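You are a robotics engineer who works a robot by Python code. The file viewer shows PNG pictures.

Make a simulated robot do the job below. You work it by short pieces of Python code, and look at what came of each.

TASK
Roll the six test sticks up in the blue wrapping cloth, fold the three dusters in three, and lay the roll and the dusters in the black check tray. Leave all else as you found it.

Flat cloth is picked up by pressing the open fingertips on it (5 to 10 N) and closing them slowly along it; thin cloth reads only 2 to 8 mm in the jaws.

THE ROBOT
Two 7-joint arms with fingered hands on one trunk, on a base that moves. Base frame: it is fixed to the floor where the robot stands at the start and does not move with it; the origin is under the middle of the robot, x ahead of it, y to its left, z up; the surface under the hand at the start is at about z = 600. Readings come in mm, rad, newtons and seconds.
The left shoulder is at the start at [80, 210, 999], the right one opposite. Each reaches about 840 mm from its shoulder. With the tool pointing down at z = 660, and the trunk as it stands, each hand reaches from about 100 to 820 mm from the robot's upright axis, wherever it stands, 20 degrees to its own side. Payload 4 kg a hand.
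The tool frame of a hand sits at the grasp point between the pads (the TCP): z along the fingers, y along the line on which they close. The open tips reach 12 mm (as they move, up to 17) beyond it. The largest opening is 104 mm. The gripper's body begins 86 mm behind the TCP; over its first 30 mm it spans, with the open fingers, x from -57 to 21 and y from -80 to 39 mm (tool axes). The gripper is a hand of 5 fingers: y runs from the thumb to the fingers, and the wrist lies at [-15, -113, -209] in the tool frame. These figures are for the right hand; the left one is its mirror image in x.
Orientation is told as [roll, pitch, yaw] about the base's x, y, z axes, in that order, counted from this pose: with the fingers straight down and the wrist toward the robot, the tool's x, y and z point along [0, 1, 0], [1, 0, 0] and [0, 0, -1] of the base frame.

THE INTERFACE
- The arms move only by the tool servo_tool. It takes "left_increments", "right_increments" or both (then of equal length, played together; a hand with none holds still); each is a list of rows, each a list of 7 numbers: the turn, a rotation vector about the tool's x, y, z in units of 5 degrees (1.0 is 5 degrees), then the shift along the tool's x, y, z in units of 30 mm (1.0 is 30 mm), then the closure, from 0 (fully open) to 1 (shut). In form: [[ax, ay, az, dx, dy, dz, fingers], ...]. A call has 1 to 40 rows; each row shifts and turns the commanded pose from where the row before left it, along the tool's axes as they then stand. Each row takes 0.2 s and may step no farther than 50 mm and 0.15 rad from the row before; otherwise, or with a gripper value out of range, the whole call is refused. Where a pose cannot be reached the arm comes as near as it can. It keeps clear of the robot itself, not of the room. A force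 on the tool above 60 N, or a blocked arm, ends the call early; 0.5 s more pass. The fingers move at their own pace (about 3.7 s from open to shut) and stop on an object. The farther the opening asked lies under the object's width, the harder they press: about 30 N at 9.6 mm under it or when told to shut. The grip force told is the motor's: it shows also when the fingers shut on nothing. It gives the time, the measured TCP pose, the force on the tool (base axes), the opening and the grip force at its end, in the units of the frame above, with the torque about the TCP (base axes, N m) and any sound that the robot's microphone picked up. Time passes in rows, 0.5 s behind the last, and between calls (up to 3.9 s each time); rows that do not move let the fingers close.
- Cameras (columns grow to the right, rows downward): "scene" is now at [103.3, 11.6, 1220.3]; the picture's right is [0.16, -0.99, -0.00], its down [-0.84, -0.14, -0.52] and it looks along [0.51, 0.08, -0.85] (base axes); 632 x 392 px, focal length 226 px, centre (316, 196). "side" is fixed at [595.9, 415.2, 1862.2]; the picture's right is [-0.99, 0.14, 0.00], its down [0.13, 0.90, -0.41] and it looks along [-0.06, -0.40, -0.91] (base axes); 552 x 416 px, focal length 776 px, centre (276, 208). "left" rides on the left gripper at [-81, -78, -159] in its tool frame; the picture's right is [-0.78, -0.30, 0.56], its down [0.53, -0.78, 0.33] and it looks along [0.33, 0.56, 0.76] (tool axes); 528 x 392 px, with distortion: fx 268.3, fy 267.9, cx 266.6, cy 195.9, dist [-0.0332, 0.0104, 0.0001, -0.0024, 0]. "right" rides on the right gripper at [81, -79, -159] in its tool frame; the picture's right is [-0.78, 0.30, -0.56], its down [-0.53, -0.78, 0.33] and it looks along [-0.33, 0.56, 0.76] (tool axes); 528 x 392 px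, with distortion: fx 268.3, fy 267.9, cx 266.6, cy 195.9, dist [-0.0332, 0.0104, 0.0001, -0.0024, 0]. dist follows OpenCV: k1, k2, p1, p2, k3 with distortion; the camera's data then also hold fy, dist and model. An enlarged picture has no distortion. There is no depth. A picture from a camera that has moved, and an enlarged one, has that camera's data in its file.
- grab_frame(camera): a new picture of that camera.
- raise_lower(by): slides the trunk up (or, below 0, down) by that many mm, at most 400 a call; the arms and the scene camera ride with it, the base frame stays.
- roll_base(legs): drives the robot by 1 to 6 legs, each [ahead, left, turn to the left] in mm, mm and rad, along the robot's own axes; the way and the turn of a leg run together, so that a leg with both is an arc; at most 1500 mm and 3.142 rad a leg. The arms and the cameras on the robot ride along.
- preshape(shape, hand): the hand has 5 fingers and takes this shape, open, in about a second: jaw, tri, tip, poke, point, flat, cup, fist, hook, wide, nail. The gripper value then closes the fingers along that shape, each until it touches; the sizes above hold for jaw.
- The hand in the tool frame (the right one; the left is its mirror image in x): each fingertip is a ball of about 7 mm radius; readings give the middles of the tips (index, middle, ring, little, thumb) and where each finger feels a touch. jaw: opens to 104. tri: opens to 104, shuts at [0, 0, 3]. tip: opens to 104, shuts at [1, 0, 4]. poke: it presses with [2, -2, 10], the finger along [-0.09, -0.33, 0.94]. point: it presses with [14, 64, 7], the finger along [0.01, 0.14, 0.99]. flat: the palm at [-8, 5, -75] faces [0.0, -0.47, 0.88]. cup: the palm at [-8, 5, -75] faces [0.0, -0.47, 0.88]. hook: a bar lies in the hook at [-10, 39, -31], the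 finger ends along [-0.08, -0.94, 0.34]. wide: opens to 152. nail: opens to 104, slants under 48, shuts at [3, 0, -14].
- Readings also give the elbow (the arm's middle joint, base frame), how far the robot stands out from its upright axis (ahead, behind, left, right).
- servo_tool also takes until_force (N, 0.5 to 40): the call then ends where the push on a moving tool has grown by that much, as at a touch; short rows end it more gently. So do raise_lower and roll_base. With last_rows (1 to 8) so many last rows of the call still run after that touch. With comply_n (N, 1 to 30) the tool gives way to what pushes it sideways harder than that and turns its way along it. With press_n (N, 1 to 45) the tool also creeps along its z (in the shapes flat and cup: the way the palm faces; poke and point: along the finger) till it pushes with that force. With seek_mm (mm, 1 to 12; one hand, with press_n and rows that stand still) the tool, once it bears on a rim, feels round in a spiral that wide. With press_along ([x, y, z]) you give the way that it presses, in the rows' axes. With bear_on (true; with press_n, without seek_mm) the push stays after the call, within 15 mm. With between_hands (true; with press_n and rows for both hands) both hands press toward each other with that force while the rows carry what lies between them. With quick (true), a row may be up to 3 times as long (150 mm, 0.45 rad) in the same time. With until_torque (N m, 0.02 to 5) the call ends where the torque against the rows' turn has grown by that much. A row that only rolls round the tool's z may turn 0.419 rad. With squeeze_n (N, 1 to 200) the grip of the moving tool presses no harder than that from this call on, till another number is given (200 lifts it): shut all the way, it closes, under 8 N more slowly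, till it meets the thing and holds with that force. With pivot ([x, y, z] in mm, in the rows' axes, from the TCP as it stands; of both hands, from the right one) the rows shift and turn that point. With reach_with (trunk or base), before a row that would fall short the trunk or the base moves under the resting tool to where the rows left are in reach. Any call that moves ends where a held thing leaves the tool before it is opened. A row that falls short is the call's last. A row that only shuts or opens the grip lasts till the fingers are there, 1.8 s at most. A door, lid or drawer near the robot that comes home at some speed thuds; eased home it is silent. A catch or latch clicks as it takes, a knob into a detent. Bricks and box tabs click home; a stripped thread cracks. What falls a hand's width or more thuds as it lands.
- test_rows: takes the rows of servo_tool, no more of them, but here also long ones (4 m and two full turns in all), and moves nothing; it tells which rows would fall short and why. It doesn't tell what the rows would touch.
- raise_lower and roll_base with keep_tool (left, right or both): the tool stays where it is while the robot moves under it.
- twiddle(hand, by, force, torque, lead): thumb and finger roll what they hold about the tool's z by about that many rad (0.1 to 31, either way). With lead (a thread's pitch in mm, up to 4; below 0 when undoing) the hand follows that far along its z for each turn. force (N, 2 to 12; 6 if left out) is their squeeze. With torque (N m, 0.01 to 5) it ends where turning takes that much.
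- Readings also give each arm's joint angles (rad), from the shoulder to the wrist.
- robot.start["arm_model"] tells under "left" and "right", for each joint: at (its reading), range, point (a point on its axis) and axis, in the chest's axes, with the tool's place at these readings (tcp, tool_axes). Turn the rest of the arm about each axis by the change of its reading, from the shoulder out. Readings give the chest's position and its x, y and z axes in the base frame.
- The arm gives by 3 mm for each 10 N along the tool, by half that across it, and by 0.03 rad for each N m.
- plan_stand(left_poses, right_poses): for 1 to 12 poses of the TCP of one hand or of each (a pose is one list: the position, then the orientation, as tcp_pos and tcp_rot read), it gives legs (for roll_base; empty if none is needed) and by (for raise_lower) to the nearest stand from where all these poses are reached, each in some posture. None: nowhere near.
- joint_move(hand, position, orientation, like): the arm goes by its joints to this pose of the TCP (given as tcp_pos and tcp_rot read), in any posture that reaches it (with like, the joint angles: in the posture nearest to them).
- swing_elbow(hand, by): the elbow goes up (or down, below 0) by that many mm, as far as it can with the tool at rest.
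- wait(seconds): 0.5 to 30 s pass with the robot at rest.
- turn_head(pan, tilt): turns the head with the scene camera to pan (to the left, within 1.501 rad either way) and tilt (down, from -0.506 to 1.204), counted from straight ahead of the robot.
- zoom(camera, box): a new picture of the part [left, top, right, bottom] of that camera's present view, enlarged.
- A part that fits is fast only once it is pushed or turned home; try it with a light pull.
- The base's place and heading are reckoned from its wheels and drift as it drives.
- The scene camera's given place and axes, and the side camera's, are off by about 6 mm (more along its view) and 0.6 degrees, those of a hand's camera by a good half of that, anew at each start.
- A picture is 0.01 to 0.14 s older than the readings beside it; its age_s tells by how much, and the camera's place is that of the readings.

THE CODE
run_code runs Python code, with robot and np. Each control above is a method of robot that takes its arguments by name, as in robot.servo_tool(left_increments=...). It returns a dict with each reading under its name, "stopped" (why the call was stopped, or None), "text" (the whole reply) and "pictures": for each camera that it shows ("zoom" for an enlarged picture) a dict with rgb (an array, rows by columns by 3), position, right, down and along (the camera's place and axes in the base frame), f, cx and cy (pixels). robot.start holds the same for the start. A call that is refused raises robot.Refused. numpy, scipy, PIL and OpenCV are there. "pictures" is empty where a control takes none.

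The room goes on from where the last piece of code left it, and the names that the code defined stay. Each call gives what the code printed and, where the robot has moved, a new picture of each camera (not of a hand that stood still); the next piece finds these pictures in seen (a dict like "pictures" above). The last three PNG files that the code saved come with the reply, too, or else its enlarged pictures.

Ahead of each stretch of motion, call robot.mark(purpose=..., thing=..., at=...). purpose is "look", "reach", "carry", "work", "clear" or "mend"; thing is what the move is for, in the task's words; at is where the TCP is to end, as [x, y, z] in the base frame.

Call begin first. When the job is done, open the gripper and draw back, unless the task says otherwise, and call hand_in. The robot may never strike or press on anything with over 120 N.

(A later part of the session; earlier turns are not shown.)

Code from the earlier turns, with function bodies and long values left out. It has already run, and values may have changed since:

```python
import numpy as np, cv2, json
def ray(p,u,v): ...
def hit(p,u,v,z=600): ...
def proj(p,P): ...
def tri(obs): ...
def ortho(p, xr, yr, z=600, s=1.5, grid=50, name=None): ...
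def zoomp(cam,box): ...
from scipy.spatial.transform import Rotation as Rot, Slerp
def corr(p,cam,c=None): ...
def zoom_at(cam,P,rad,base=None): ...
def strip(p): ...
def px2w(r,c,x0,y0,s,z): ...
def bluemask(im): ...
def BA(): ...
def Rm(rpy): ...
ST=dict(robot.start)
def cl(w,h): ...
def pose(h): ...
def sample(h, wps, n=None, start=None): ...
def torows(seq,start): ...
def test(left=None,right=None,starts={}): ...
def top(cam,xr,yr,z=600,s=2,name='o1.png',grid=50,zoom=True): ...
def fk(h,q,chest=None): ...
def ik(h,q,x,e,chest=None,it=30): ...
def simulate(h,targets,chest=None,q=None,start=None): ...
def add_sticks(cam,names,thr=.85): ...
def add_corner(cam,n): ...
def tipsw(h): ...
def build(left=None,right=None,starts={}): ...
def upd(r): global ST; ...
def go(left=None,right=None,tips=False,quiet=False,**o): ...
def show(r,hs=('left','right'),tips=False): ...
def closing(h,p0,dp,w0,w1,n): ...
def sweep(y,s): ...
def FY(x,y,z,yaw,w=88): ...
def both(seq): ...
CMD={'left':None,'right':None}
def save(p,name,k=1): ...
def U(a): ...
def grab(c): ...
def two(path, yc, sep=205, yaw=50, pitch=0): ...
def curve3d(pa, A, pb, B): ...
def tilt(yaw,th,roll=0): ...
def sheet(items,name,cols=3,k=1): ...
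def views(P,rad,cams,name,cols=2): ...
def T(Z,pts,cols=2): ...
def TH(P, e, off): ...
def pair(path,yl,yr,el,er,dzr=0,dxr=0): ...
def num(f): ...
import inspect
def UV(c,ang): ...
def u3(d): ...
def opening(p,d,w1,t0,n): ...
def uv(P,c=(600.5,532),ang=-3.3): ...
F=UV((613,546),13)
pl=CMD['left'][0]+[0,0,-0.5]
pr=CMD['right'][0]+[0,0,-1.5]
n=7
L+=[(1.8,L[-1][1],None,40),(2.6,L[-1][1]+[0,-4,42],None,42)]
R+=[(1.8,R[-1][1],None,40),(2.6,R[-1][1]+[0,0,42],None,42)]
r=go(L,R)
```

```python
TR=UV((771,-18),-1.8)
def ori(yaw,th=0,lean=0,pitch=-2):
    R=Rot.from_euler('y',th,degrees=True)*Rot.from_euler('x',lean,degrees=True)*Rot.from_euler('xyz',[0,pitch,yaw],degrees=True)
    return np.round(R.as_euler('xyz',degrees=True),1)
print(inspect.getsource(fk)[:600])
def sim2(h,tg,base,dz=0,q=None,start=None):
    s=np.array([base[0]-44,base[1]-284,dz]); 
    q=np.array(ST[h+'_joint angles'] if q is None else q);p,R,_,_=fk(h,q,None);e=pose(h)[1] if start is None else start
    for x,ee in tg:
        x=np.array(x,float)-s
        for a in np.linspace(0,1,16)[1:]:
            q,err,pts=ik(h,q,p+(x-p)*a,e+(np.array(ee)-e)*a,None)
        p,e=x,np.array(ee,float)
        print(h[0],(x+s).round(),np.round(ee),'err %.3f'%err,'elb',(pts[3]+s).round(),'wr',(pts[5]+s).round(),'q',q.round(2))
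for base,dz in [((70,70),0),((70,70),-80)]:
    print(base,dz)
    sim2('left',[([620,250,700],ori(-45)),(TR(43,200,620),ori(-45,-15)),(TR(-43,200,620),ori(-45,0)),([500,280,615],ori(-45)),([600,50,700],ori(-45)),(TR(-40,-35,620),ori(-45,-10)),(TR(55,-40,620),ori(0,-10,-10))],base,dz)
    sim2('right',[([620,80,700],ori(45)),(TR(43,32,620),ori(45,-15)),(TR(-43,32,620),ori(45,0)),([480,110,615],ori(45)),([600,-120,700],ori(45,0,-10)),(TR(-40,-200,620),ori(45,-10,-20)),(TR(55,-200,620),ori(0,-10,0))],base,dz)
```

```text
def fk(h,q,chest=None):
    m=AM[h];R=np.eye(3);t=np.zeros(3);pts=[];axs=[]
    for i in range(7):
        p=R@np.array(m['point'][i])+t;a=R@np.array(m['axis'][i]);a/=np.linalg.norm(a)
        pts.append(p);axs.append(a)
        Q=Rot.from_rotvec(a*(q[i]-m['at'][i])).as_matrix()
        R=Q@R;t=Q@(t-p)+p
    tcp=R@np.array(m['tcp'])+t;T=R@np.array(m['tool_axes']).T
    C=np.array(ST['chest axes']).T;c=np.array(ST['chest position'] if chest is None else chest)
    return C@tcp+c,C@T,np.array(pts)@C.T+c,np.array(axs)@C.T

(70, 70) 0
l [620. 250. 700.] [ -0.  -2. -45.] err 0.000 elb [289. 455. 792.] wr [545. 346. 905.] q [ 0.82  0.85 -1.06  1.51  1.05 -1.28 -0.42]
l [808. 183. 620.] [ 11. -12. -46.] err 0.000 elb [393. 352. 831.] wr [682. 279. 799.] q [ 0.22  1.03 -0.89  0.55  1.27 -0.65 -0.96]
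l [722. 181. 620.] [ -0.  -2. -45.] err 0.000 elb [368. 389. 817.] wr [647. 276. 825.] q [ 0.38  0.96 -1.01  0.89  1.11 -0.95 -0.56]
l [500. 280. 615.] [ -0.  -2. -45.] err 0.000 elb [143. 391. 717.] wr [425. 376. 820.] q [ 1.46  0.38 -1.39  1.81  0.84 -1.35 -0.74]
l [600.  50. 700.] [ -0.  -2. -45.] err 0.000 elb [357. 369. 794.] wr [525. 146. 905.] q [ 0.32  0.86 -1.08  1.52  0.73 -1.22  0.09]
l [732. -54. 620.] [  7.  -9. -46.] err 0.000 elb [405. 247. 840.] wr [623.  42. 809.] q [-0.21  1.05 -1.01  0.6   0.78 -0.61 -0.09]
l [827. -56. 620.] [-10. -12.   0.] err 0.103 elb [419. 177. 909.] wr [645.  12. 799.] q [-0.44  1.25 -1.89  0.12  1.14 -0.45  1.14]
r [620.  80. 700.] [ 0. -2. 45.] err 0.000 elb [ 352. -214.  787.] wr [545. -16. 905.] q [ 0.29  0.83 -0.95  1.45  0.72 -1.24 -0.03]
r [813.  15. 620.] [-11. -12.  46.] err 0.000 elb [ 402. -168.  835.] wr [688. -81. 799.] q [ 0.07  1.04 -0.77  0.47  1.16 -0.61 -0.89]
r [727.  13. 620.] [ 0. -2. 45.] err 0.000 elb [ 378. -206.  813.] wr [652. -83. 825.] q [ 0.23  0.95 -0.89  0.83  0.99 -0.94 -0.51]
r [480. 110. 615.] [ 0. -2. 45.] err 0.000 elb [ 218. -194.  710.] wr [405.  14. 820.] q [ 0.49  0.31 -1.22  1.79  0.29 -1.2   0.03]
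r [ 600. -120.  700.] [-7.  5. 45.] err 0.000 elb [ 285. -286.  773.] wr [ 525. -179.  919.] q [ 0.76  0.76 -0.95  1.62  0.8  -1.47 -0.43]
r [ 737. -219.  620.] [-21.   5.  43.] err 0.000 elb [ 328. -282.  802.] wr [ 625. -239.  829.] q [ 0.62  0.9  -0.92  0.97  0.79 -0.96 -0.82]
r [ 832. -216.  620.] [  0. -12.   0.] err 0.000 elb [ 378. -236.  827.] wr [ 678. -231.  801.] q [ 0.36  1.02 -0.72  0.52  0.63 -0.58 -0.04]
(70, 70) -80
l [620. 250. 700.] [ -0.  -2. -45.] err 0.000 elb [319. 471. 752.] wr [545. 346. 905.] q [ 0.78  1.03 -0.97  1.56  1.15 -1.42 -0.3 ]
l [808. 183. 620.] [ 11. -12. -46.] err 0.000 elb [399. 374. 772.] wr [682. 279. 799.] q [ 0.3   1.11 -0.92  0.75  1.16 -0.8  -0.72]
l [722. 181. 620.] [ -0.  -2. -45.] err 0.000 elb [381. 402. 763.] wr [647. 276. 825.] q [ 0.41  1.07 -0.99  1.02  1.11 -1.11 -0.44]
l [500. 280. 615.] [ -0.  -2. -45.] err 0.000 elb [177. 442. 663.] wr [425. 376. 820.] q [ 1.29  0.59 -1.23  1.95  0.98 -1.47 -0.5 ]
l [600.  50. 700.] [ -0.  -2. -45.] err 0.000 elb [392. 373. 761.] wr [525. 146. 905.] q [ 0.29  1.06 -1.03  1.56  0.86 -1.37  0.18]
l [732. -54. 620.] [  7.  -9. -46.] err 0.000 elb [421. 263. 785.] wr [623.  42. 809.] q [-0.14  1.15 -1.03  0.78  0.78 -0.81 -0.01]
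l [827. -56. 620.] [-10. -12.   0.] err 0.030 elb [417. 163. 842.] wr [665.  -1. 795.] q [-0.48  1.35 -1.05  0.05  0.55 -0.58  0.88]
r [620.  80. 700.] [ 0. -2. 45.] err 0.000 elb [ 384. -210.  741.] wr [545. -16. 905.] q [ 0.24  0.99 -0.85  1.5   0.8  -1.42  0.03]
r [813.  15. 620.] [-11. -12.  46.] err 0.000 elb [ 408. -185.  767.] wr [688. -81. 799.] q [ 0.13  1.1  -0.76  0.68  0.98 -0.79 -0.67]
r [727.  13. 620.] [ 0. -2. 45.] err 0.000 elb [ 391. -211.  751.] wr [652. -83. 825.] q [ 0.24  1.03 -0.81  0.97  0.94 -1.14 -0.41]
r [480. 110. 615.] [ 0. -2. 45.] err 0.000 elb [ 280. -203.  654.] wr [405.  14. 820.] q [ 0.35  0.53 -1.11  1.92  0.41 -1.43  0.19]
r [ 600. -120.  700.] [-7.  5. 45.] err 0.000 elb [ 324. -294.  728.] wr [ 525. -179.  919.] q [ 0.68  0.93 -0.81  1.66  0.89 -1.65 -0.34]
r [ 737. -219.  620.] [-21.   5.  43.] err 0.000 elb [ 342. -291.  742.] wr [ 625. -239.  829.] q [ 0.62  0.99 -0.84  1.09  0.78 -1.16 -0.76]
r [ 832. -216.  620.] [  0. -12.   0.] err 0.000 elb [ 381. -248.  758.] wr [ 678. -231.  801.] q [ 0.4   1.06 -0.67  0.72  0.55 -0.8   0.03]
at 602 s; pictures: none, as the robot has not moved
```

```python
p=grab('side'); pc=corr(p,'side')
print([hit(pc,u,v,800).round() for u,v in [(462,42),(44,101),(455,0)]])
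for base,dz in [((70,95),-70)]:
    print(base,dz)
    sim2('left',[([620,250,700],ori(-45)),(TR(43,200,620),ori(-45,-12)),(TR(-43,200,620),ori(-45,0)),([600,80,700],ori(-45)),(TR(-40,-35,620),ori(-45,-12)),([483,-20,615],ori(0,0,-10)),([650,0,690],ori(0,-15,-15)),(TR(55,-40,620),ori(0,-22,-18)),(TR(55,-40,620),ori(-10,-22,-20))],base,dz)
    sim2('right',[([620,80,700],ori(45)),(TR(43,32,620),ori(45,-12)),(TR(-43,32,620),ori(45,0)),([650,-90,700],ori(45,0,-10)),(TR(-40,-200,620),ori(40,0,-20)),([483,-175,615],ori(0,0,10)),([650,-160,690],ori(0,-15,5)),(TR(55,-200,620),ori(0,-22,0))],base,dz)
```

```text
[array([ 176., -313.,  800.]), array([ 866., -293.,  800.]), array([ 167., -400.,  800.])]
(70, 95) -70
l [620. 250. 700.] [ -0.  -2. -45.] err 0.000 elb [324. 486. 757.] wr [545. 346. 905.] q [ 0.73  1.01 -1.    1.57  1.1  -1.39 -0.25]
l [808. 183. 620.] [  9. -10. -46.] err 0.000 elb [409. 380. 789.] wr [692. 279. 805.] q [ 0.21  1.14 -0.92  0.66  1.16 -0.8  -0.69]
l [722. 181. 620.] [ -0.  -2. -45.] err 0.000 elb [385. 414. 770.] wr [647. 276. 825.] q [ 0.36  1.06 -1.    1.    1.08 -1.07 -0.4 ]
l [600.  80. 700.] [ -0.  -2. -45.] err 0.000 elb [388. 407. 770.] wr [525. 176. 905.] q [ 0.33  1.05 -1.07  1.57  0.87 -1.33  0.18]
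l [732. -54. 620.] [  9. -10. -46.] err 0.000 elb [421. 270. 798.] wr [616.  41. 805.] q [-0.2   1.16 -1.07  0.71  0.74 -0.73  0.06]
l [483. -20. 615.] [-10.  -2.   0.] err 0.000 elb [340. 304. 693.] wr [362.  30. 814.] q [-0.11  0.7  -1.16  1.7   0.03 -1.64  1.36]
l [650.   0. 690.] [-15. -17.   0.] err 0.000 elb [382. 327. 734.] wr [483.  67. 847.] q [ 0.01  0.91 -1.05  1.47  0.06 -1.27  1.19]
l [827. -56. 620.] [-18. -24.   1.] err 0.000 elb [408. 196. 817.] wr [644.  21. 751.] q [-0.47  1.23 -0.97  0.13  0.03 -0.36  1.34]
l [827. -56. 620.] [-16. -27. -10.] err 0.000 elb [412. 218. 806.] wr [652.  47. 744.] q [-0.39  1.2  -0.95  0.2   0.24 -0.22  0.98]
r [620.  80. 700.] [ 0. -2. 45.] err 0.000 elb [ 371. -199.  742.] wr [545. -16. 905.] q [ 0.31  0.95 -0.86  1.53  0.81 -1.42 -0.03]
r [813.  15. 620.] [ -9. -10.  46.] err 0.000 elb [ 410. -165.  783.] wr [697. -81. 805.] q [ 0.15  1.12 -0.73  0.61  1.04 -0.83 -0.74]
r [727.  13. 620.] [ 0. -2. 45.] err 0.000 elb [ 383. -197.  755.] wr [652. -83. 825.] q [ 0.29  1.01 -0.8   0.97  0.96 -1.13 -0.47]
r [650. -90. 700.] [-7.  5. 45.] err 0.000 elb [ 348. -265.  759.] wr [ 575. -149.  919.] q [ 0.6   1.02 -0.84  1.44  0.92 -1.52 -0.39]
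r [ 737. -219.  620.] [-16.  11.  39.] err 0.000 elb [ 363. -267.  780.] wr [ 654. -233.  843.] q [ 0.57  1.1  -0.87  0.89  0.84 -1.22 -0.73]
r [ 483. -175.  615.] [10. -2. -0.] err 0.000 elb [ 142. -139.  628.] wr [ 362. -226.  814.] q [ 1.33  0.12 -0.88  2.1   0.48 -1.56 -0.21]
r [ 650. -160.  690.] [  5. -17.  -0.] err 0.000 elb [ 245. -250.  677.] wr [ 481. -193.  855.] q [ 0.88  0.63 -0.86  1.78  0.46 -1.2   0.2 ]
r [ 832. -216.  620.] [  0. -24.   0.] err 0.000 elb [ 344. -248.  741.] wr [ 643. -231.  765.] q [ 0.55  0.95 -0.81  0.84  0.6  -0.53  0.03]
at 602 s; pictures: none, as the robot has not moved
```

```python
for base,dz in [((70,90),-70),((70,90),-110)]:
    print(base,dz)
    sim2('left',[([620,250,700],ori(-45)),([720,100,690],ori(-45,-10)),(TR(55,-32,670),ori(-45,-22)),(TR(40,-32,620),ori(-45,-22)),([483,-20,615],ori(0,0,-10)),([650,0,690],ori(0,-15,-12)),(TR(20,-40,680),ori(0,-22,-12)),(TR(-55,-40,620),ori(0,-5,-12))],base,dz)
    sim2('right',[([620,80,700],ori(45)),([720,-70,690],ori(45,-10,-5)),(TR(55,-200,670),ori(45,-18,-18)),(TR(40,-200,620),ori(45,-15,-20)),([483,-175,615],ori(0,0,10)),([650,-160,690],ori(0,-15,5)),(TR(20,-200,680),ori(0,-22,3)),(TR(-55,-200,620),ori(0,-5,3))],base,dz)
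```

```text
(70, 90) -70
l [620. 250. 700.] [ -0.  -2. -45.] err 0.000 elb [322. 483. 757.] wr [545. 346. 905.] q [ 0.74  1.01 -1.    1.57  1.11 -1.39 -0.27]
l [720. 100. 690.] [  7.  -9. -46.] err 0.000 elb [402. 391. 785.] wr [611. 196. 879.] q [ 0.27  1.11 -1.02  1.19  0.89 -1.04 -0.13]
l [827. -48. 670.] [ 16. -17. -48.] err 0.000 elb [427. 208. 853.] wr [681.  48. 832.] q [-0.39  1.36 -0.92  0.16  0.99 -0.48 -0.43]
l [812. -49. 620.] [ 16. -17. -48.] err 0.000 elb [421. 216. 824.] wr [666.  47. 782.] q [-0.37  1.26 -0.96  0.22  0.94 -0.41 -0.36]
l [483. -20. 615.] [-10.  -2.   0.] err 0.000 elb [335. 302. 688.] wr [362.  30. 814.] q [-0.1   0.68 -1.14  1.71  0.01 -1.64  1.33]
l [650.   0. 690.] [-12. -17.   0.] err 0.000 elb [383. 318. 736.] wr [482.  57. 849.] q [-0.01  0.91 -1.04  1.47  0.04 -1.31  1.17]
l [792. -57. 680.] [-12. -24.   0.] err 0.000 elb [417. 233. 804.] wr [606.  -0. 818.] q [-0.32  1.18 -0.98  0.64  0.03 -0.8   1.24]
l [717. -60. 620.] [-12.  -7.   0.] err 0.000 elb [405. 241. 778.] wr [580.  -3. 806.] q [-0.3   1.09 -0.93  0.78  0.24 -1.02  1.11]
r [620.  80. 700.] [ 0. -2. 45.] err 0.000 elb [ 373. -202.  743.] wr [545. -16. 905.] q [ 0.3   0.95 -0.86  1.52  0.81 -1.41 -0.02]
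r [720. -70. 690.] [-11.  -6.  45.] err 0.000 elb [ 359. -249.  755.] wr [ 610. -148.  887.] q [ 0.51  1.   -0.8   1.26  0.9  -1.23 -0.5 ]
r [ 832. -216.  670.] [-25.  -2.  43.] err 0.000 elb [ 395. -248.  810.] wr [ 692. -244.  861.] q [ 0.44  1.22 -0.75  0.62  0.96 -0.93 -1.  ]
r [ 817. -217.  620.] [-25.   1.  42.] err 0.000 elb [ 387. -245.  792.] wr [ 687. -237.  819.] q [ 0.44  1.15 -0.79  0.62  0.91 -0.89 -0.98]
r [ 483. -175.  615.] [10. -2. -0.] err 0.000 elb [ 143. -139.  628.] wr [ 362. -226.  814.] q [ 1.27  0.1  -0.83  2.1   0.46 -1.57 -0.21]
r [ 650. -160.  690.] [  5. -17.  -0.] err 0.000 elb [ 247. -249.  675.] wr [ 481. -193.  855.] q [ 0.85  0.61 -0.83  1.78  0.44 -1.21  0.2 ]
r [ 797. -217.  680.] [  3. -24.  -0.] err 0.000 elb [ 324. -266.  731.] wr [ 609. -243.  824.] q [ 0.65  0.91 -0.75  1.13  0.6  -0.76  0.05]
r [ 722. -220.  620.] [ 3. -7. -0.] err 0.000 elb [ 300. -272.  717.] wr [ 584. -245.  813.] q [ 0.74  0.84 -0.81  1.24  0.6  -1.07  0.07]
(70, 90) -110
l [620. 250. 700.] [ -0.  -2. -45.] err 0.000 elb [338. 488. 740.] wr [545. 346. 905.] q [ 0.72  1.1  -0.95  1.57  1.17 -1.45 -0.22]
l [720. 100. 690.] [  7.  -9. -46.] err 0.000 elb [413. 392. 767.] wr [611. 196. 879.] q [ 0.27  1.2  -1.    1.21  0.94 -1.11 -0.11]
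l [827. -48. 670.] [ 16. -17. -48.] err 0.000 elb [434. 219. 825.] wr [681.  48. 832.] q [-0.34  1.4  -0.95  0.26  0.95 -0.57 -0.34]
l [812. -49. 620.] [ 16. -17. -48.] err 0.000 elb [429. 232. 794.] wr [666.  47. 782.] q [-0.31  1.29 -1.    0.35  0.87 -0.51 -0.23]
l [483. -20. 615.] [-10.  -2.   0.] err 0.000 elb [362. 295. 672.] wr [362.  30. 814.] q [-0.12  0.8  -1.13  1.76  0.12 -1.75  1.36]
l [650.   0. 690.] [-12. -17.   0.] err 0.000 elb [402. 317. 721.] wr [482.  57. 849.] q [-0.01  1.02 -1.04  1.49  0.13 -1.39  1.16]
l [792. -57. 680.] [-12. -24.   0.] err 0.000 elb [425. 237. 780.] wr [606.  -0. 818.] q [-0.3   1.24 -0.99  0.69  0.11 -0.87  1.18]
l [717. -60. 620.] [-12.  -7.   0.] err 0.000 elb [415. 244. 755.] wr [580.  -3. 806.] q [-0.28  1.15 -0.94  0.84  0.3  -1.1   1.09]
r [620.  80. 700.] [ 0. -2. 45.] err 0.000 elb [ 390. -198.  723.] wr [545. -16. 905.] q [ 0.27  1.04 -0.8   1.52  0.85 -1.5   0.01]
r [720. -70. 690.] [-11.  -6.  45.] err 0.000 elb [ 372. -249.  732.] wr [ 610. -148.  887.] q [ 0.48  1.07 -0.75  1.27  0.91 -1.32 -0.47]
r [ 832. -216.  670.] [-25.  -2.  43.] err 0.000 elb [ 401. -250.  785.] wr [ 692. -244.  861.] q [ 0.44  1.27 -0.72  0.65  0.93 -1.01 -0.96]
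r [ 817. -217.  620.] [-25.   1.  42.] err 0.000 elb [ 391. -249.  763.] wr [ 687. -237.  819.] q [ 0.45  1.19 -0.76  0.68  0.89 -0.98 -0.94]
r [ 483. -175.  615.] [10. -2. -0.] err 0.000 elb [ 163. -181.  594.] wr [ 362. -226.  814.] q [ 1.18  0.26 -0.78  2.16  0.54 -1.68 -0.05]
r [ 650. -160.  690.] [  5. -17.  -0.] err 0.000 elb [ 270. -258.  650.] wr [ 481. -193.  855.] q [ 0.79  0.71 -0.75  1.81  0.48 -1.33  0.23]
r [ 797. -217.  680.] [  3. -24.  -0.] err 0.000 elb [ 335. -266.  702.] wr [ 609. -243.  824.] q [ 0.63  0.96 -0.69  1.17  0.59 -0.87  0.05]
r [ 722. -220.  620.] [ 3. -7. -0.] err 0.000 elb [ 313. -273.  687.] wr [ 584. -245.  813.] q [ 0.71  0.89 -0.74  1.28  0.6  -1.18  0.08]
at 602 s; pictures: none, as the robot has not moved
```

```python
CMD={'left':None,'right':None}
robot.mark(purpose='reach',thing='pink duster',at=[546,473,614])
tR=np.array([546,474,0.])
R=[(0.9,tR+[0,0,632],[0,-1.7,33.5],60),(1.7,tR+[0,0,613],[0,-1.7,33.5],60),(2.1,None,None,60)]
t0=np.array(r['right_ft_torque'])
r=go(None,R,tips=True)
print(r['right_fingertips'],r['right_ft_torque'],t0)
Z=views([545,470,610],60,['scene','left','right'],'v.png')
```

```text
t 604.4 stopped None
  right [545.5, 473.8, 613.9] [ 0.1 -1.4 33.8] err [-0.5 -0.2  0.9] F [0.0, -2.2, 4.5] w 58.3 gf 0.1 touch None
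   tips [[9.1, 35.7, 3.8], [0.0, -38.2, 3.3]] j [-0.281, 0.834, -0.99, 1.103, 0.297, -1.061, 0.623] elb [336.0, 119.0, 788.0]
[[9.1, 35.7, 3.8], [-9.6, 37.0, 3.7], [-25.0, -7.3, -54.5], [-36.2, -7.8, -61.8], [0.0, -38.2, 3.3]] [-0.03, -0.06, 0.11] [ 0.08 -0.64 -0.06]
at 604 s; pictures: scene, right, side, v.png
```

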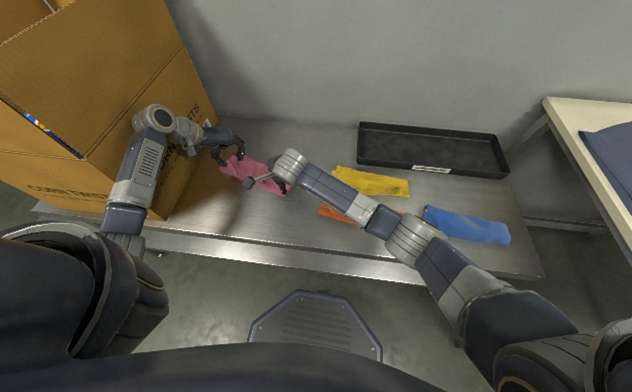

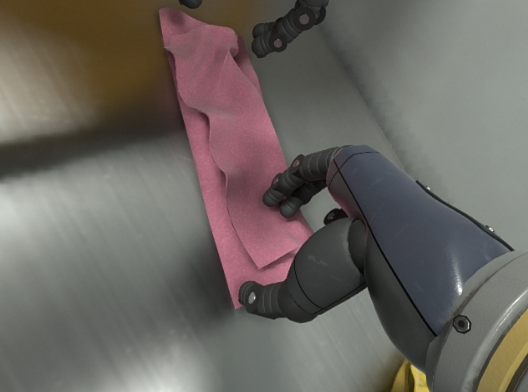

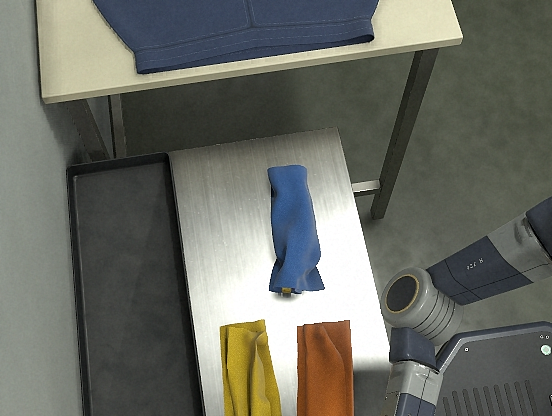

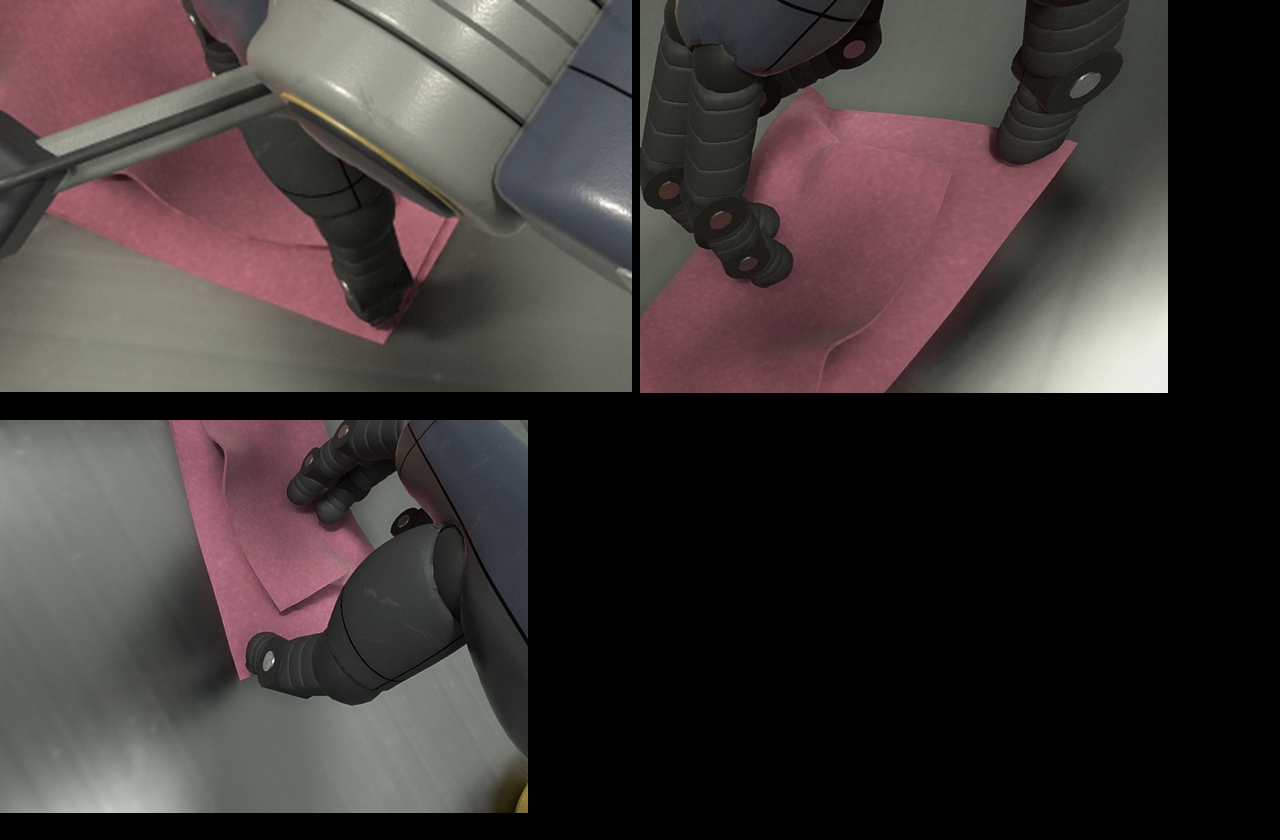

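```python
r=go(None,[(0.4,tR+[0,0,610.5],[0,-1.3,33.5],60),(0.6,None,None,60)],tips=True); print(r['right_ft_torque'])
n=8
R=[((k+1)*.2,tR+[0,0,610.5-0.8*(k+1)/n]-1*u3(33.5)*(k+1)/n,[0,-1.3-0.6*(k+1)/n,33.5],60-28*(k+1)/n) for k in range(n)]
r=go(None,R,tips=True); print(r['right_ft_torque'])
Z=views([545,470,610],60,['scene','left','right'],'v.png')
```

```text
t 605.6 stopped None
  right [546.1, 474.2, 613.7] [ 0.1 -0.9 33.8] err [0.1 0.2 3.2] F [0.0, -2.7, 8.2] w 59.9 gf 0.1 touch None
   tips [[9.1, 35.7, 3.8], [0.0, -38.2, 3.3]] j [-0.288, 0.841, -0.984, 1.091, 0.307, -1.063, 0.618] elb [337.0, 121.0, 789.0]
[-0.01, -0.07, 0.12]
t 607.7 stopped None
  right [545.2, 474.0, 611.6] [ 0.1 -1.9 33.7] err [0.  0.6 1.9] F [-1.1, 0.2, 6.0] w 27.3 gf 4.3 touch None
   tips [[7.7, 18.0, 2.4], [0.9, -8.2, -0.7]] j [-0.279, 0.824, -0.991, 1.107, 0.281, -1.049, 0.632] elb [334.0, 118.0, 786.0]
[-0.27, -0.23, -0.03]
at 608 s; pictures: scene, right, side, v.png
```

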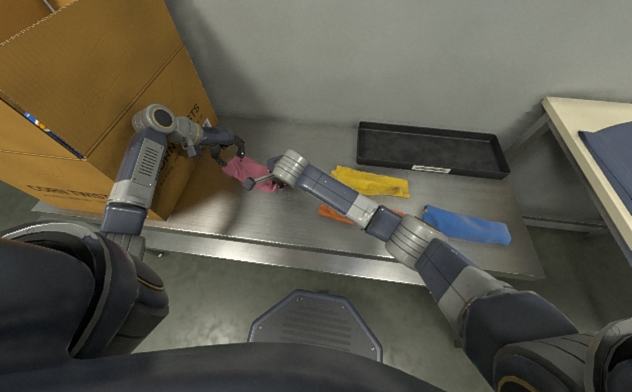

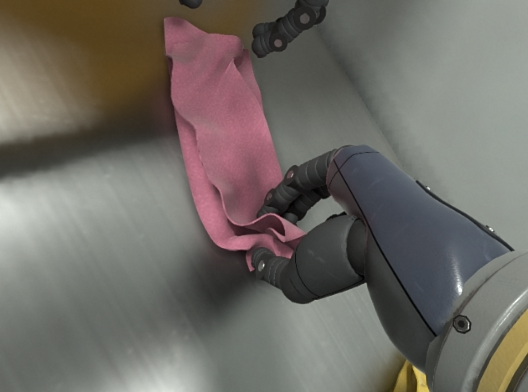

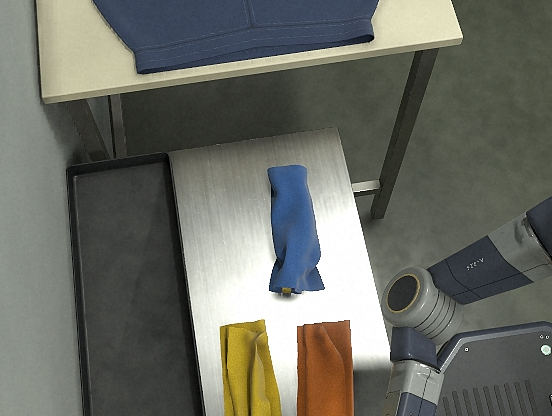

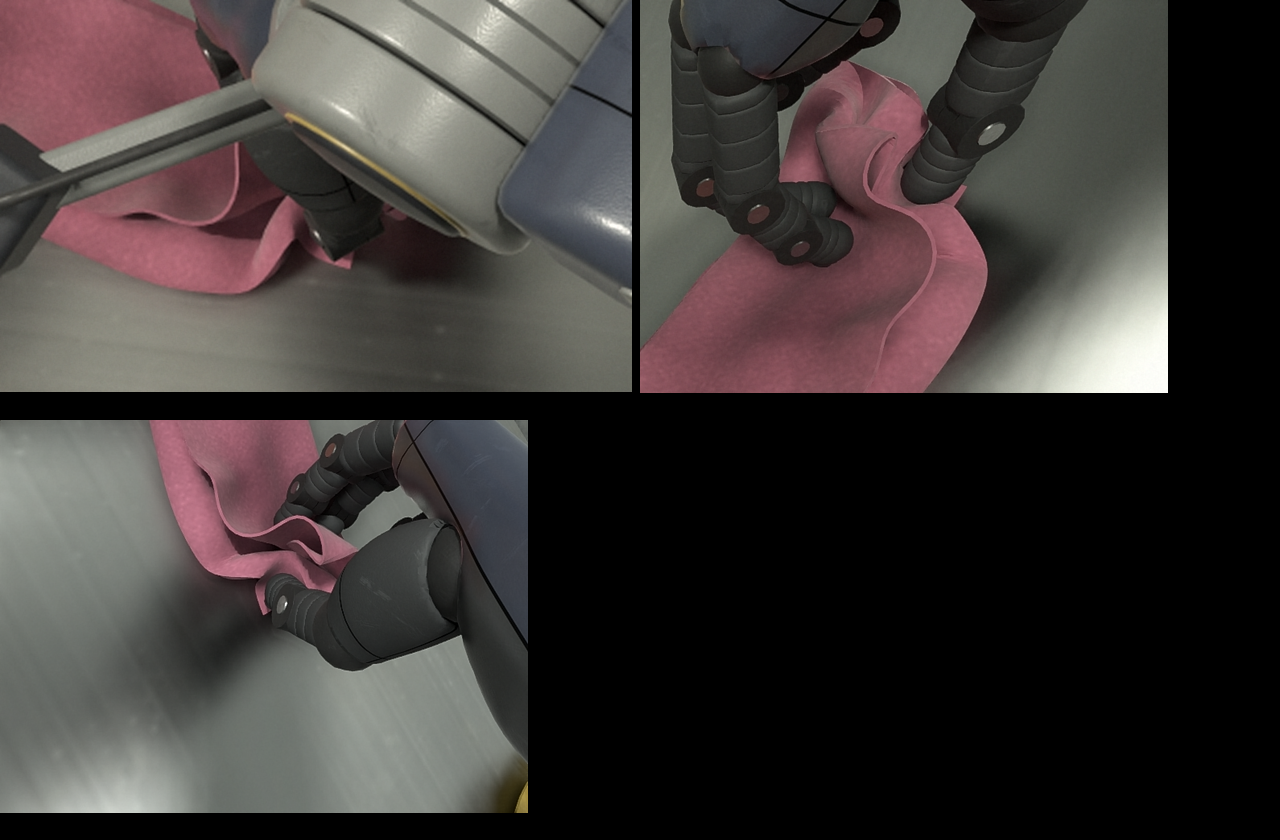

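```python
p=CMD['right'][0]
r=go(None,[(0.4,p+1.5*u3(33.5),None,16),(0.6,None,None,0),(1.0,None,None,0)],tips=True,squeeze_n=12)
robot.mark(purpose='carry',thing='pink duster',at=[545,415,626])
r=go(None,[(0.4,p+[1,-3,12],None,None),(1.6,[546,415,624],[0,-2,42],None)],tips=True)
Z=views([570,500,610],140,['scene','left','right'],'v.png')
q=top('left',(460,680),(360,680),z=608,s=3,name='o1.png',grid=20)
```

```text
t 609.8 stopped None
  right [546.7, 474.8, 612.3] [ 0.1 -2.  33.7] err [0.3 0.5 2.6] F [-0.6, -1.0, 5.7] w 12.4 gf 12.2 touch None
   tips [[9.9, 11.2, 3.4], [1.5, -6.2, 1.1]] j [-0.283, 0.829, -0.99, 1.1, 0.284, -1.047, 0.63] elb [335.0, 119.0, 787.0]
t 612.0 stopped None
  right [545.6, 414.8, 624.0] [ 0.  -1.9 42.2] err [-0.4 -0.2 -0. ] F [-1.1, -1.2, 0.2] w 11.3 gf 12.2 touch None
   tips [[8.1, 10.5, 3.5], [1.5, -6.2, 1.1]] j [-0.024, 0.75, -1.044, 1.312, 0.428, -1.065, 0.333] elb [323.0, 63.0, 771.0]
at 612 s; pictures: scene, right, side, v.png, o1.png
```

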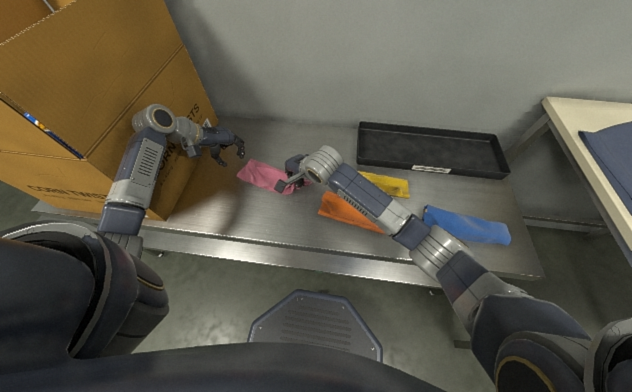

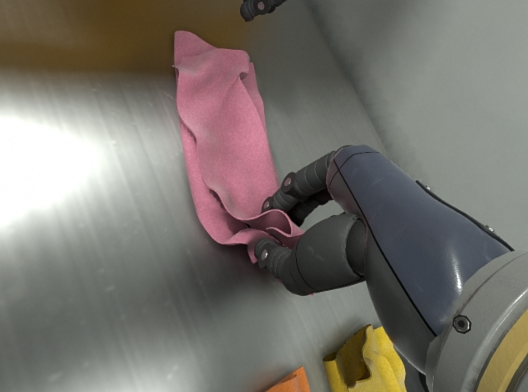

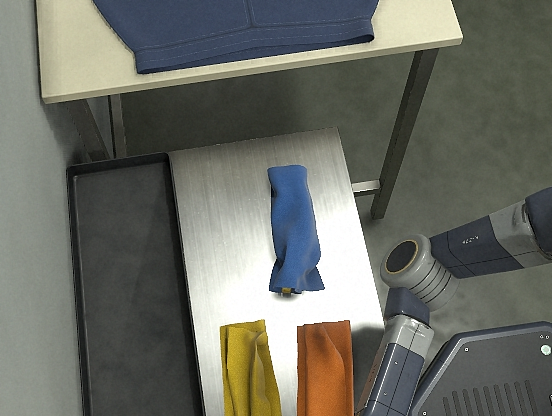

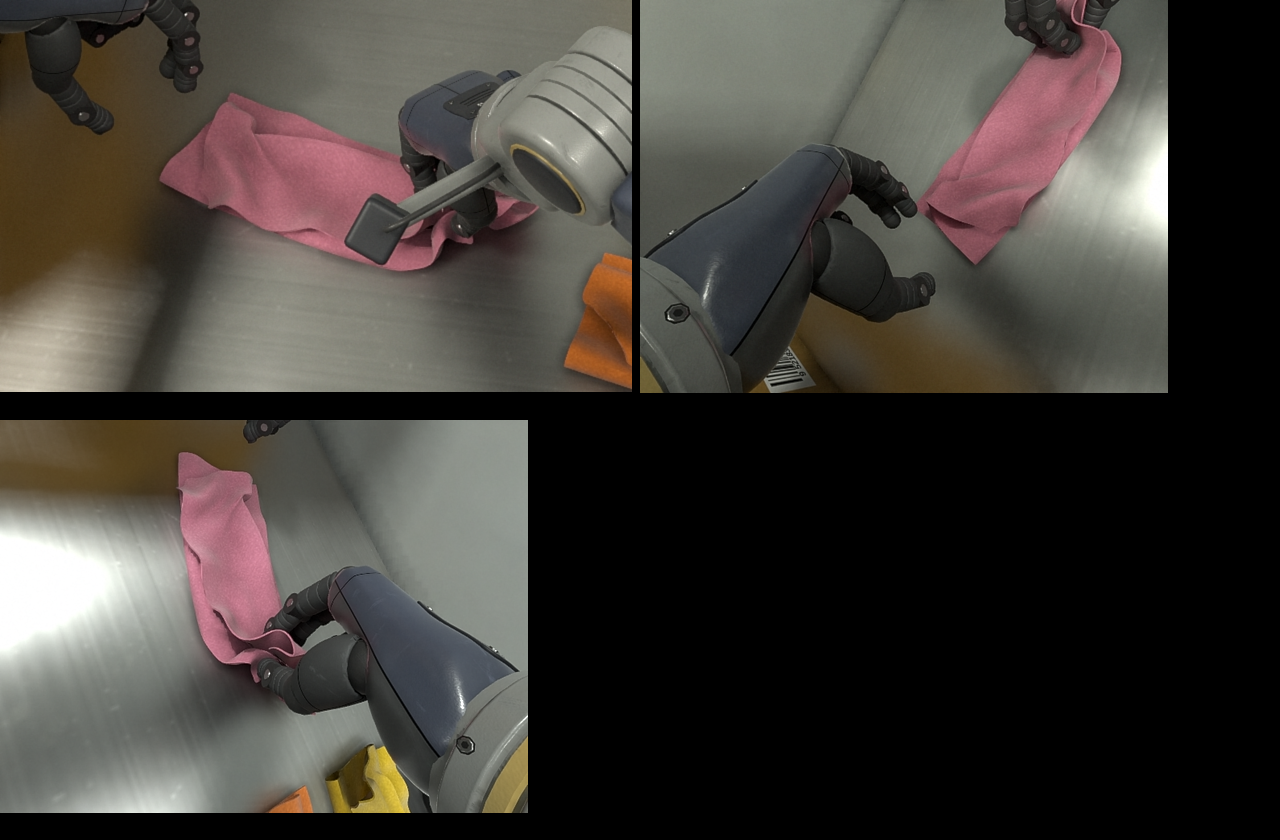

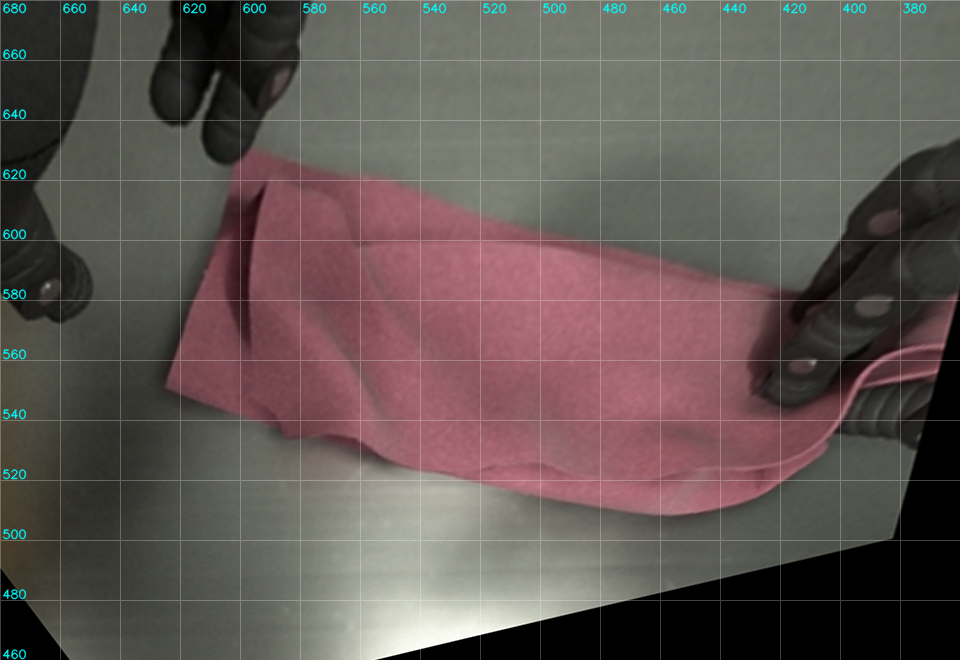

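```python
robot.mark(purpose='reach',thing='pink duster',at=[573,574,613])
tL=np.array([573,574,0.])
L=[(1.0,tL+[0,4,640],[0,-1.2,-66],60),(1.8,tL+[0,0,612],[0,-1.0,-67],60),(2.2,None,None,60)]
t0=np.array(r['left_ft_torque'])
r=go(L,None,tips=True)
print(r['left_fingertips'],r['left_ft_torque'],t0)
Z=views([573,574,610],60,['scene','left','right'],'v.png')
```

```text
t 614.2 stopped None
  left [573.2, 573.9, 614.3] [  0.3  -1.  -67.2] err [ 0.2 -0.1  2.3] F [-0.3, -1.6, 6.4] w 60.2 gf 0.1 touch None
   tips [[-8.3, 36.7, 3.5], [1.2, -38.1, 2.3]] j [0.944, 0.852, -1.04, 1.115, 1.333, -1.398, -1.269] elb [240.0, 683.0, 792.0]
[[-8.3, 36.7, 3.5], [8.4, 37.4, 3.4], [24.1, -6.8, -54.9], [36.1, -8.8, -61.9], [1.2, -38.1, 2.3]] [0.41, 0.05, 0.12] [0.3  0.1  0.04]
at 614 s; pictures: scene, left, side, v.png
```

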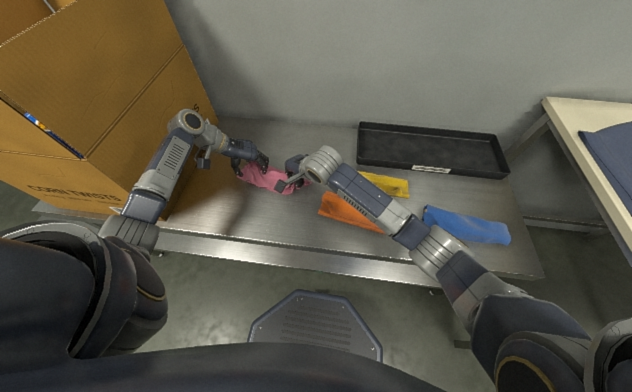

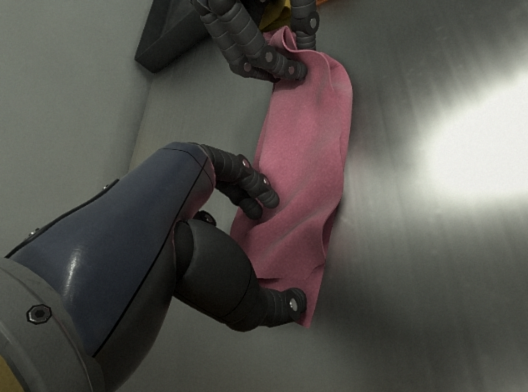

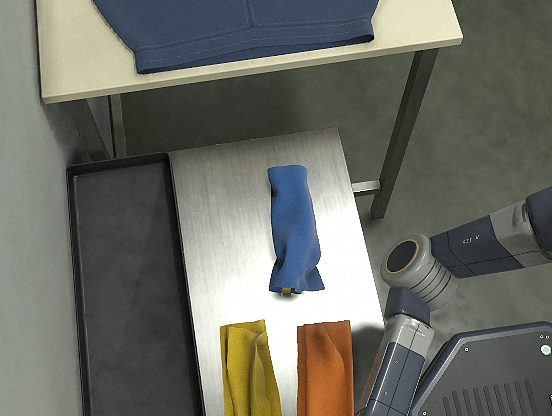

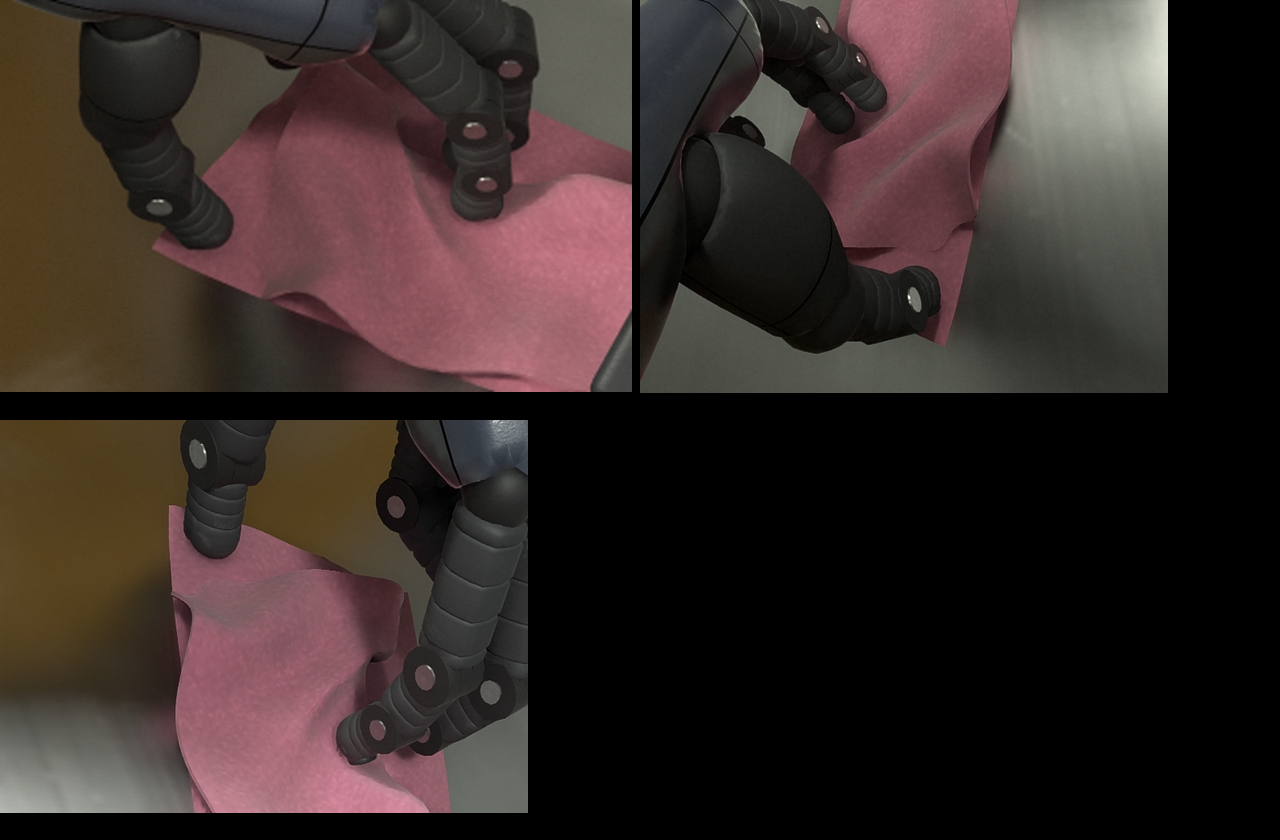

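```python
n=8
L=[(0.4,tL+[0,0,610.3],[0,-0.9,-67],60)]+[(0.4+(k+1)*.2,tL+[0,0,610.3-0.8*(k+1)/n]+5*u3(-67)*(k+1)/n,[0,-0.9-0.6*(k+1)/n,-67],60-28*(k+1)/n) for k in range(n)]
R=[(0.4,None,None,None),(2.0,[548,429,620],None,None)]
r=go(L,R,tips=True)
Z=views([573,565,610],60,['scene','left','right'],'v.png')
```

```text
t 616.7 stopped None
  left [575.5, 568.6, 612.3] [  0.2  -1.6 -67.2] err [ 0.5 -0.8  2.8] F [2.0, -2.9, 7.5] w 26.2 gf 4.4 touch None
   tips [[-8.3, 16.4, 1.9], [-1.2, -9.4, 0.3]] j [0.941, 0.857, -1.061, 1.108, 1.358, -1.379, -1.271] elb [241.0, 684.0, 794.0]
  right [547.3, 428.6, 620.6] [-0.1 -1.9 42.1] err [-0.7 -0.4  0.6] F [-2.1, -1.7, 0.3] w 11.3 gf 12.1 touch None
   tips [[8.1, 10.5, 3.5], [1.5, -6.2, 1.1]] j [-0.079, 0.773, -1.033, 1.257, 0.424, -1.044, 0.356] elb [328.0, 74.0, 776.0]
at 617 s; pictures: scene, right, left, side, v.png
```

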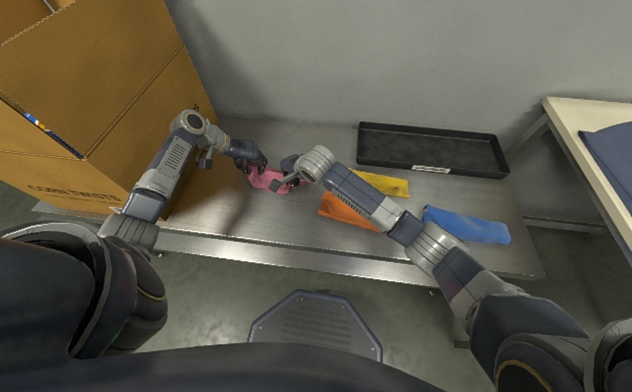

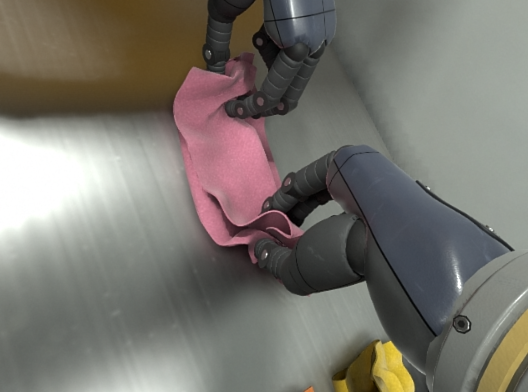

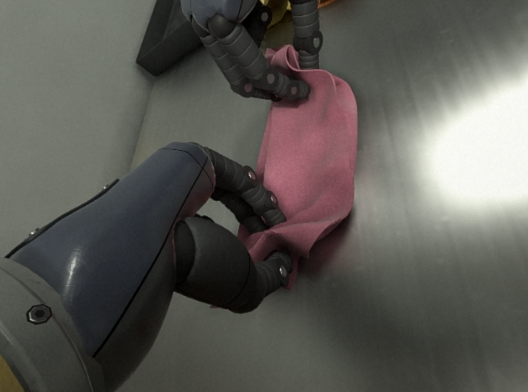

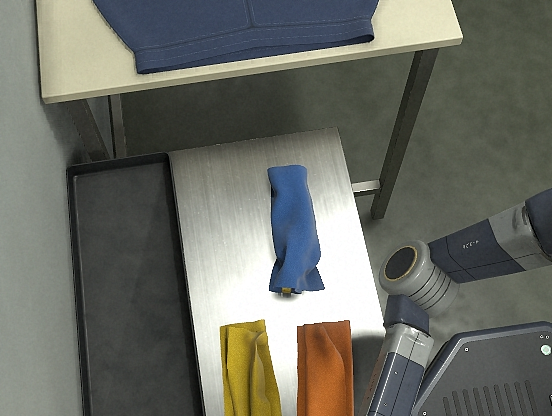

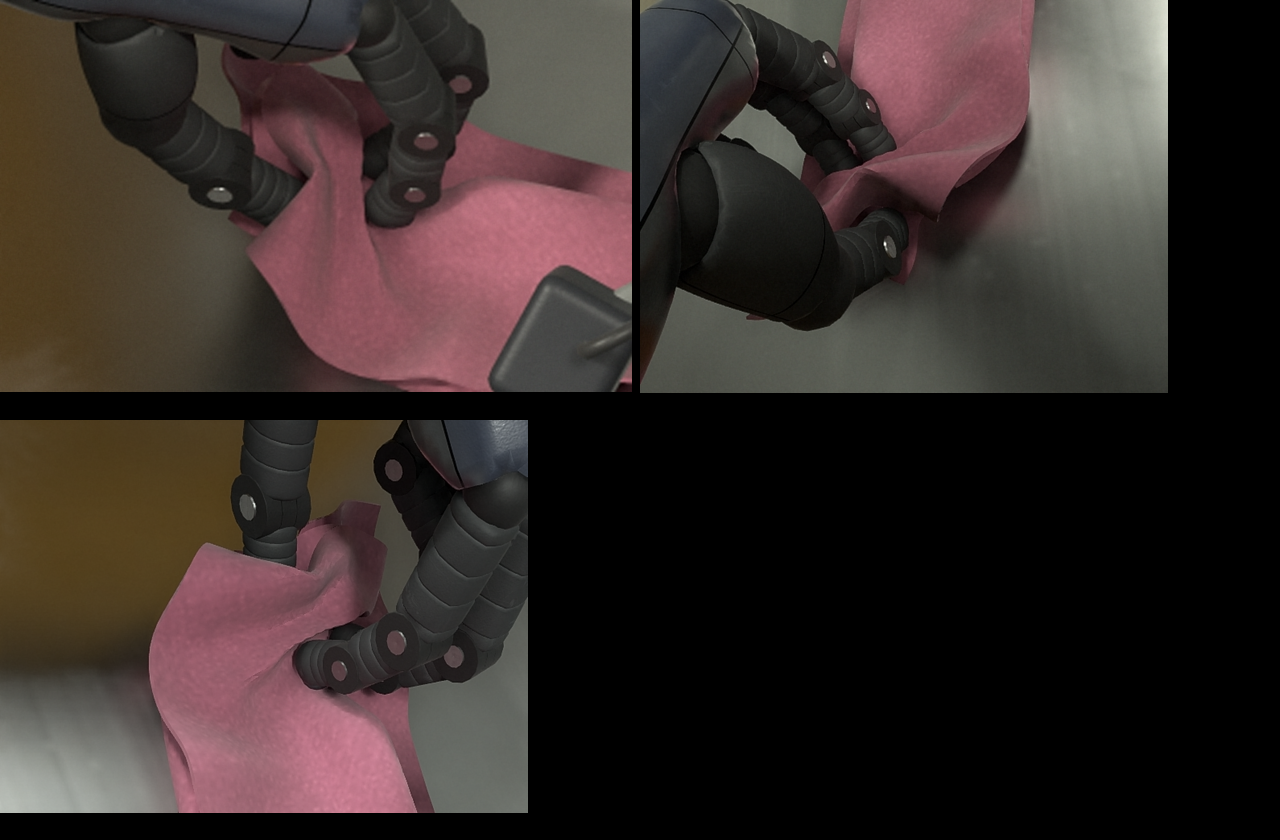

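```python
p=CMD['left'][0]
r=go([(0.4,p+1.0*u3(-67),None,16),(0.6,None,None,0),(1.0,None,None,0)],None,tips=True,squeeze_n=12)
robot.mark(purpose='carry',thing='pink duster',at=[590,328,700])
L=[(0.5,[575,567,628],[0,-2,-66],None),(1.2,[573,550,675],[0,-2,-62],None),(2.2,[588,473,700],[0,-2,-54],None)]
R=[(0.5,[548,427,630],[0,-2,43],None),(1.2,[556,407,675],[0,-2,47],None),(2.2,[592,328,700],[0,-2,54],None)]
r=go(L,R,tips=True)
Z=views([590,400,690],130,['scene','left','right'],'v.png')
```

```text
t 618.7 stopped None
  left [576.1, 567.7, 613.5] [  0.3  -1.6 -67.3] err [ 0.8 -0.8  4. ] F [2.4, -2.0, 8.6] w 10.3 gf 11.9 touch None
   tips [[-8.5, 10.7, 2.9], [-1.2, -5.3, 0.8]] j [0.937, 0.859, -1.059, 1.108, 1.358, -1.379, -1.267] elb [242.0, 684.0, 794.0]
t 621.4 stopped None
  left [587.8, 472.6, 699.8] [  0.5  -2.  -54.2] err [-0.2 -0.4 -0.2] F [-0.2, -1.5, 0.4] w 7.0 gf 11.7 touch None
   tips [[-7.7, 9.9, 3.6], [-1.2, -5.3, 0.8]] j [0.848, 0.888, -1.066, 1.471, 1.182, -1.323, -0.623] elb [262.0, 677.0, 800.0]
  right [591.8, 328.1, 699.8] [ 0.4 -1.9 54.3] err [-0.2  0.1 -0.2] F [-2.7, 2.6, -0.6] w 11.3 gf 11.7 touch None
   tips [[8.1, 10.5, 3.5], [1.5, -6.2, 1.1]] j [0.211, 0.894, -0.958, 1.361, 0.845, -1.211, -0.162] elb [343.0, 12.0, 800.0]
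at 621 s; pictures: scene, right, left, side, v.png
```

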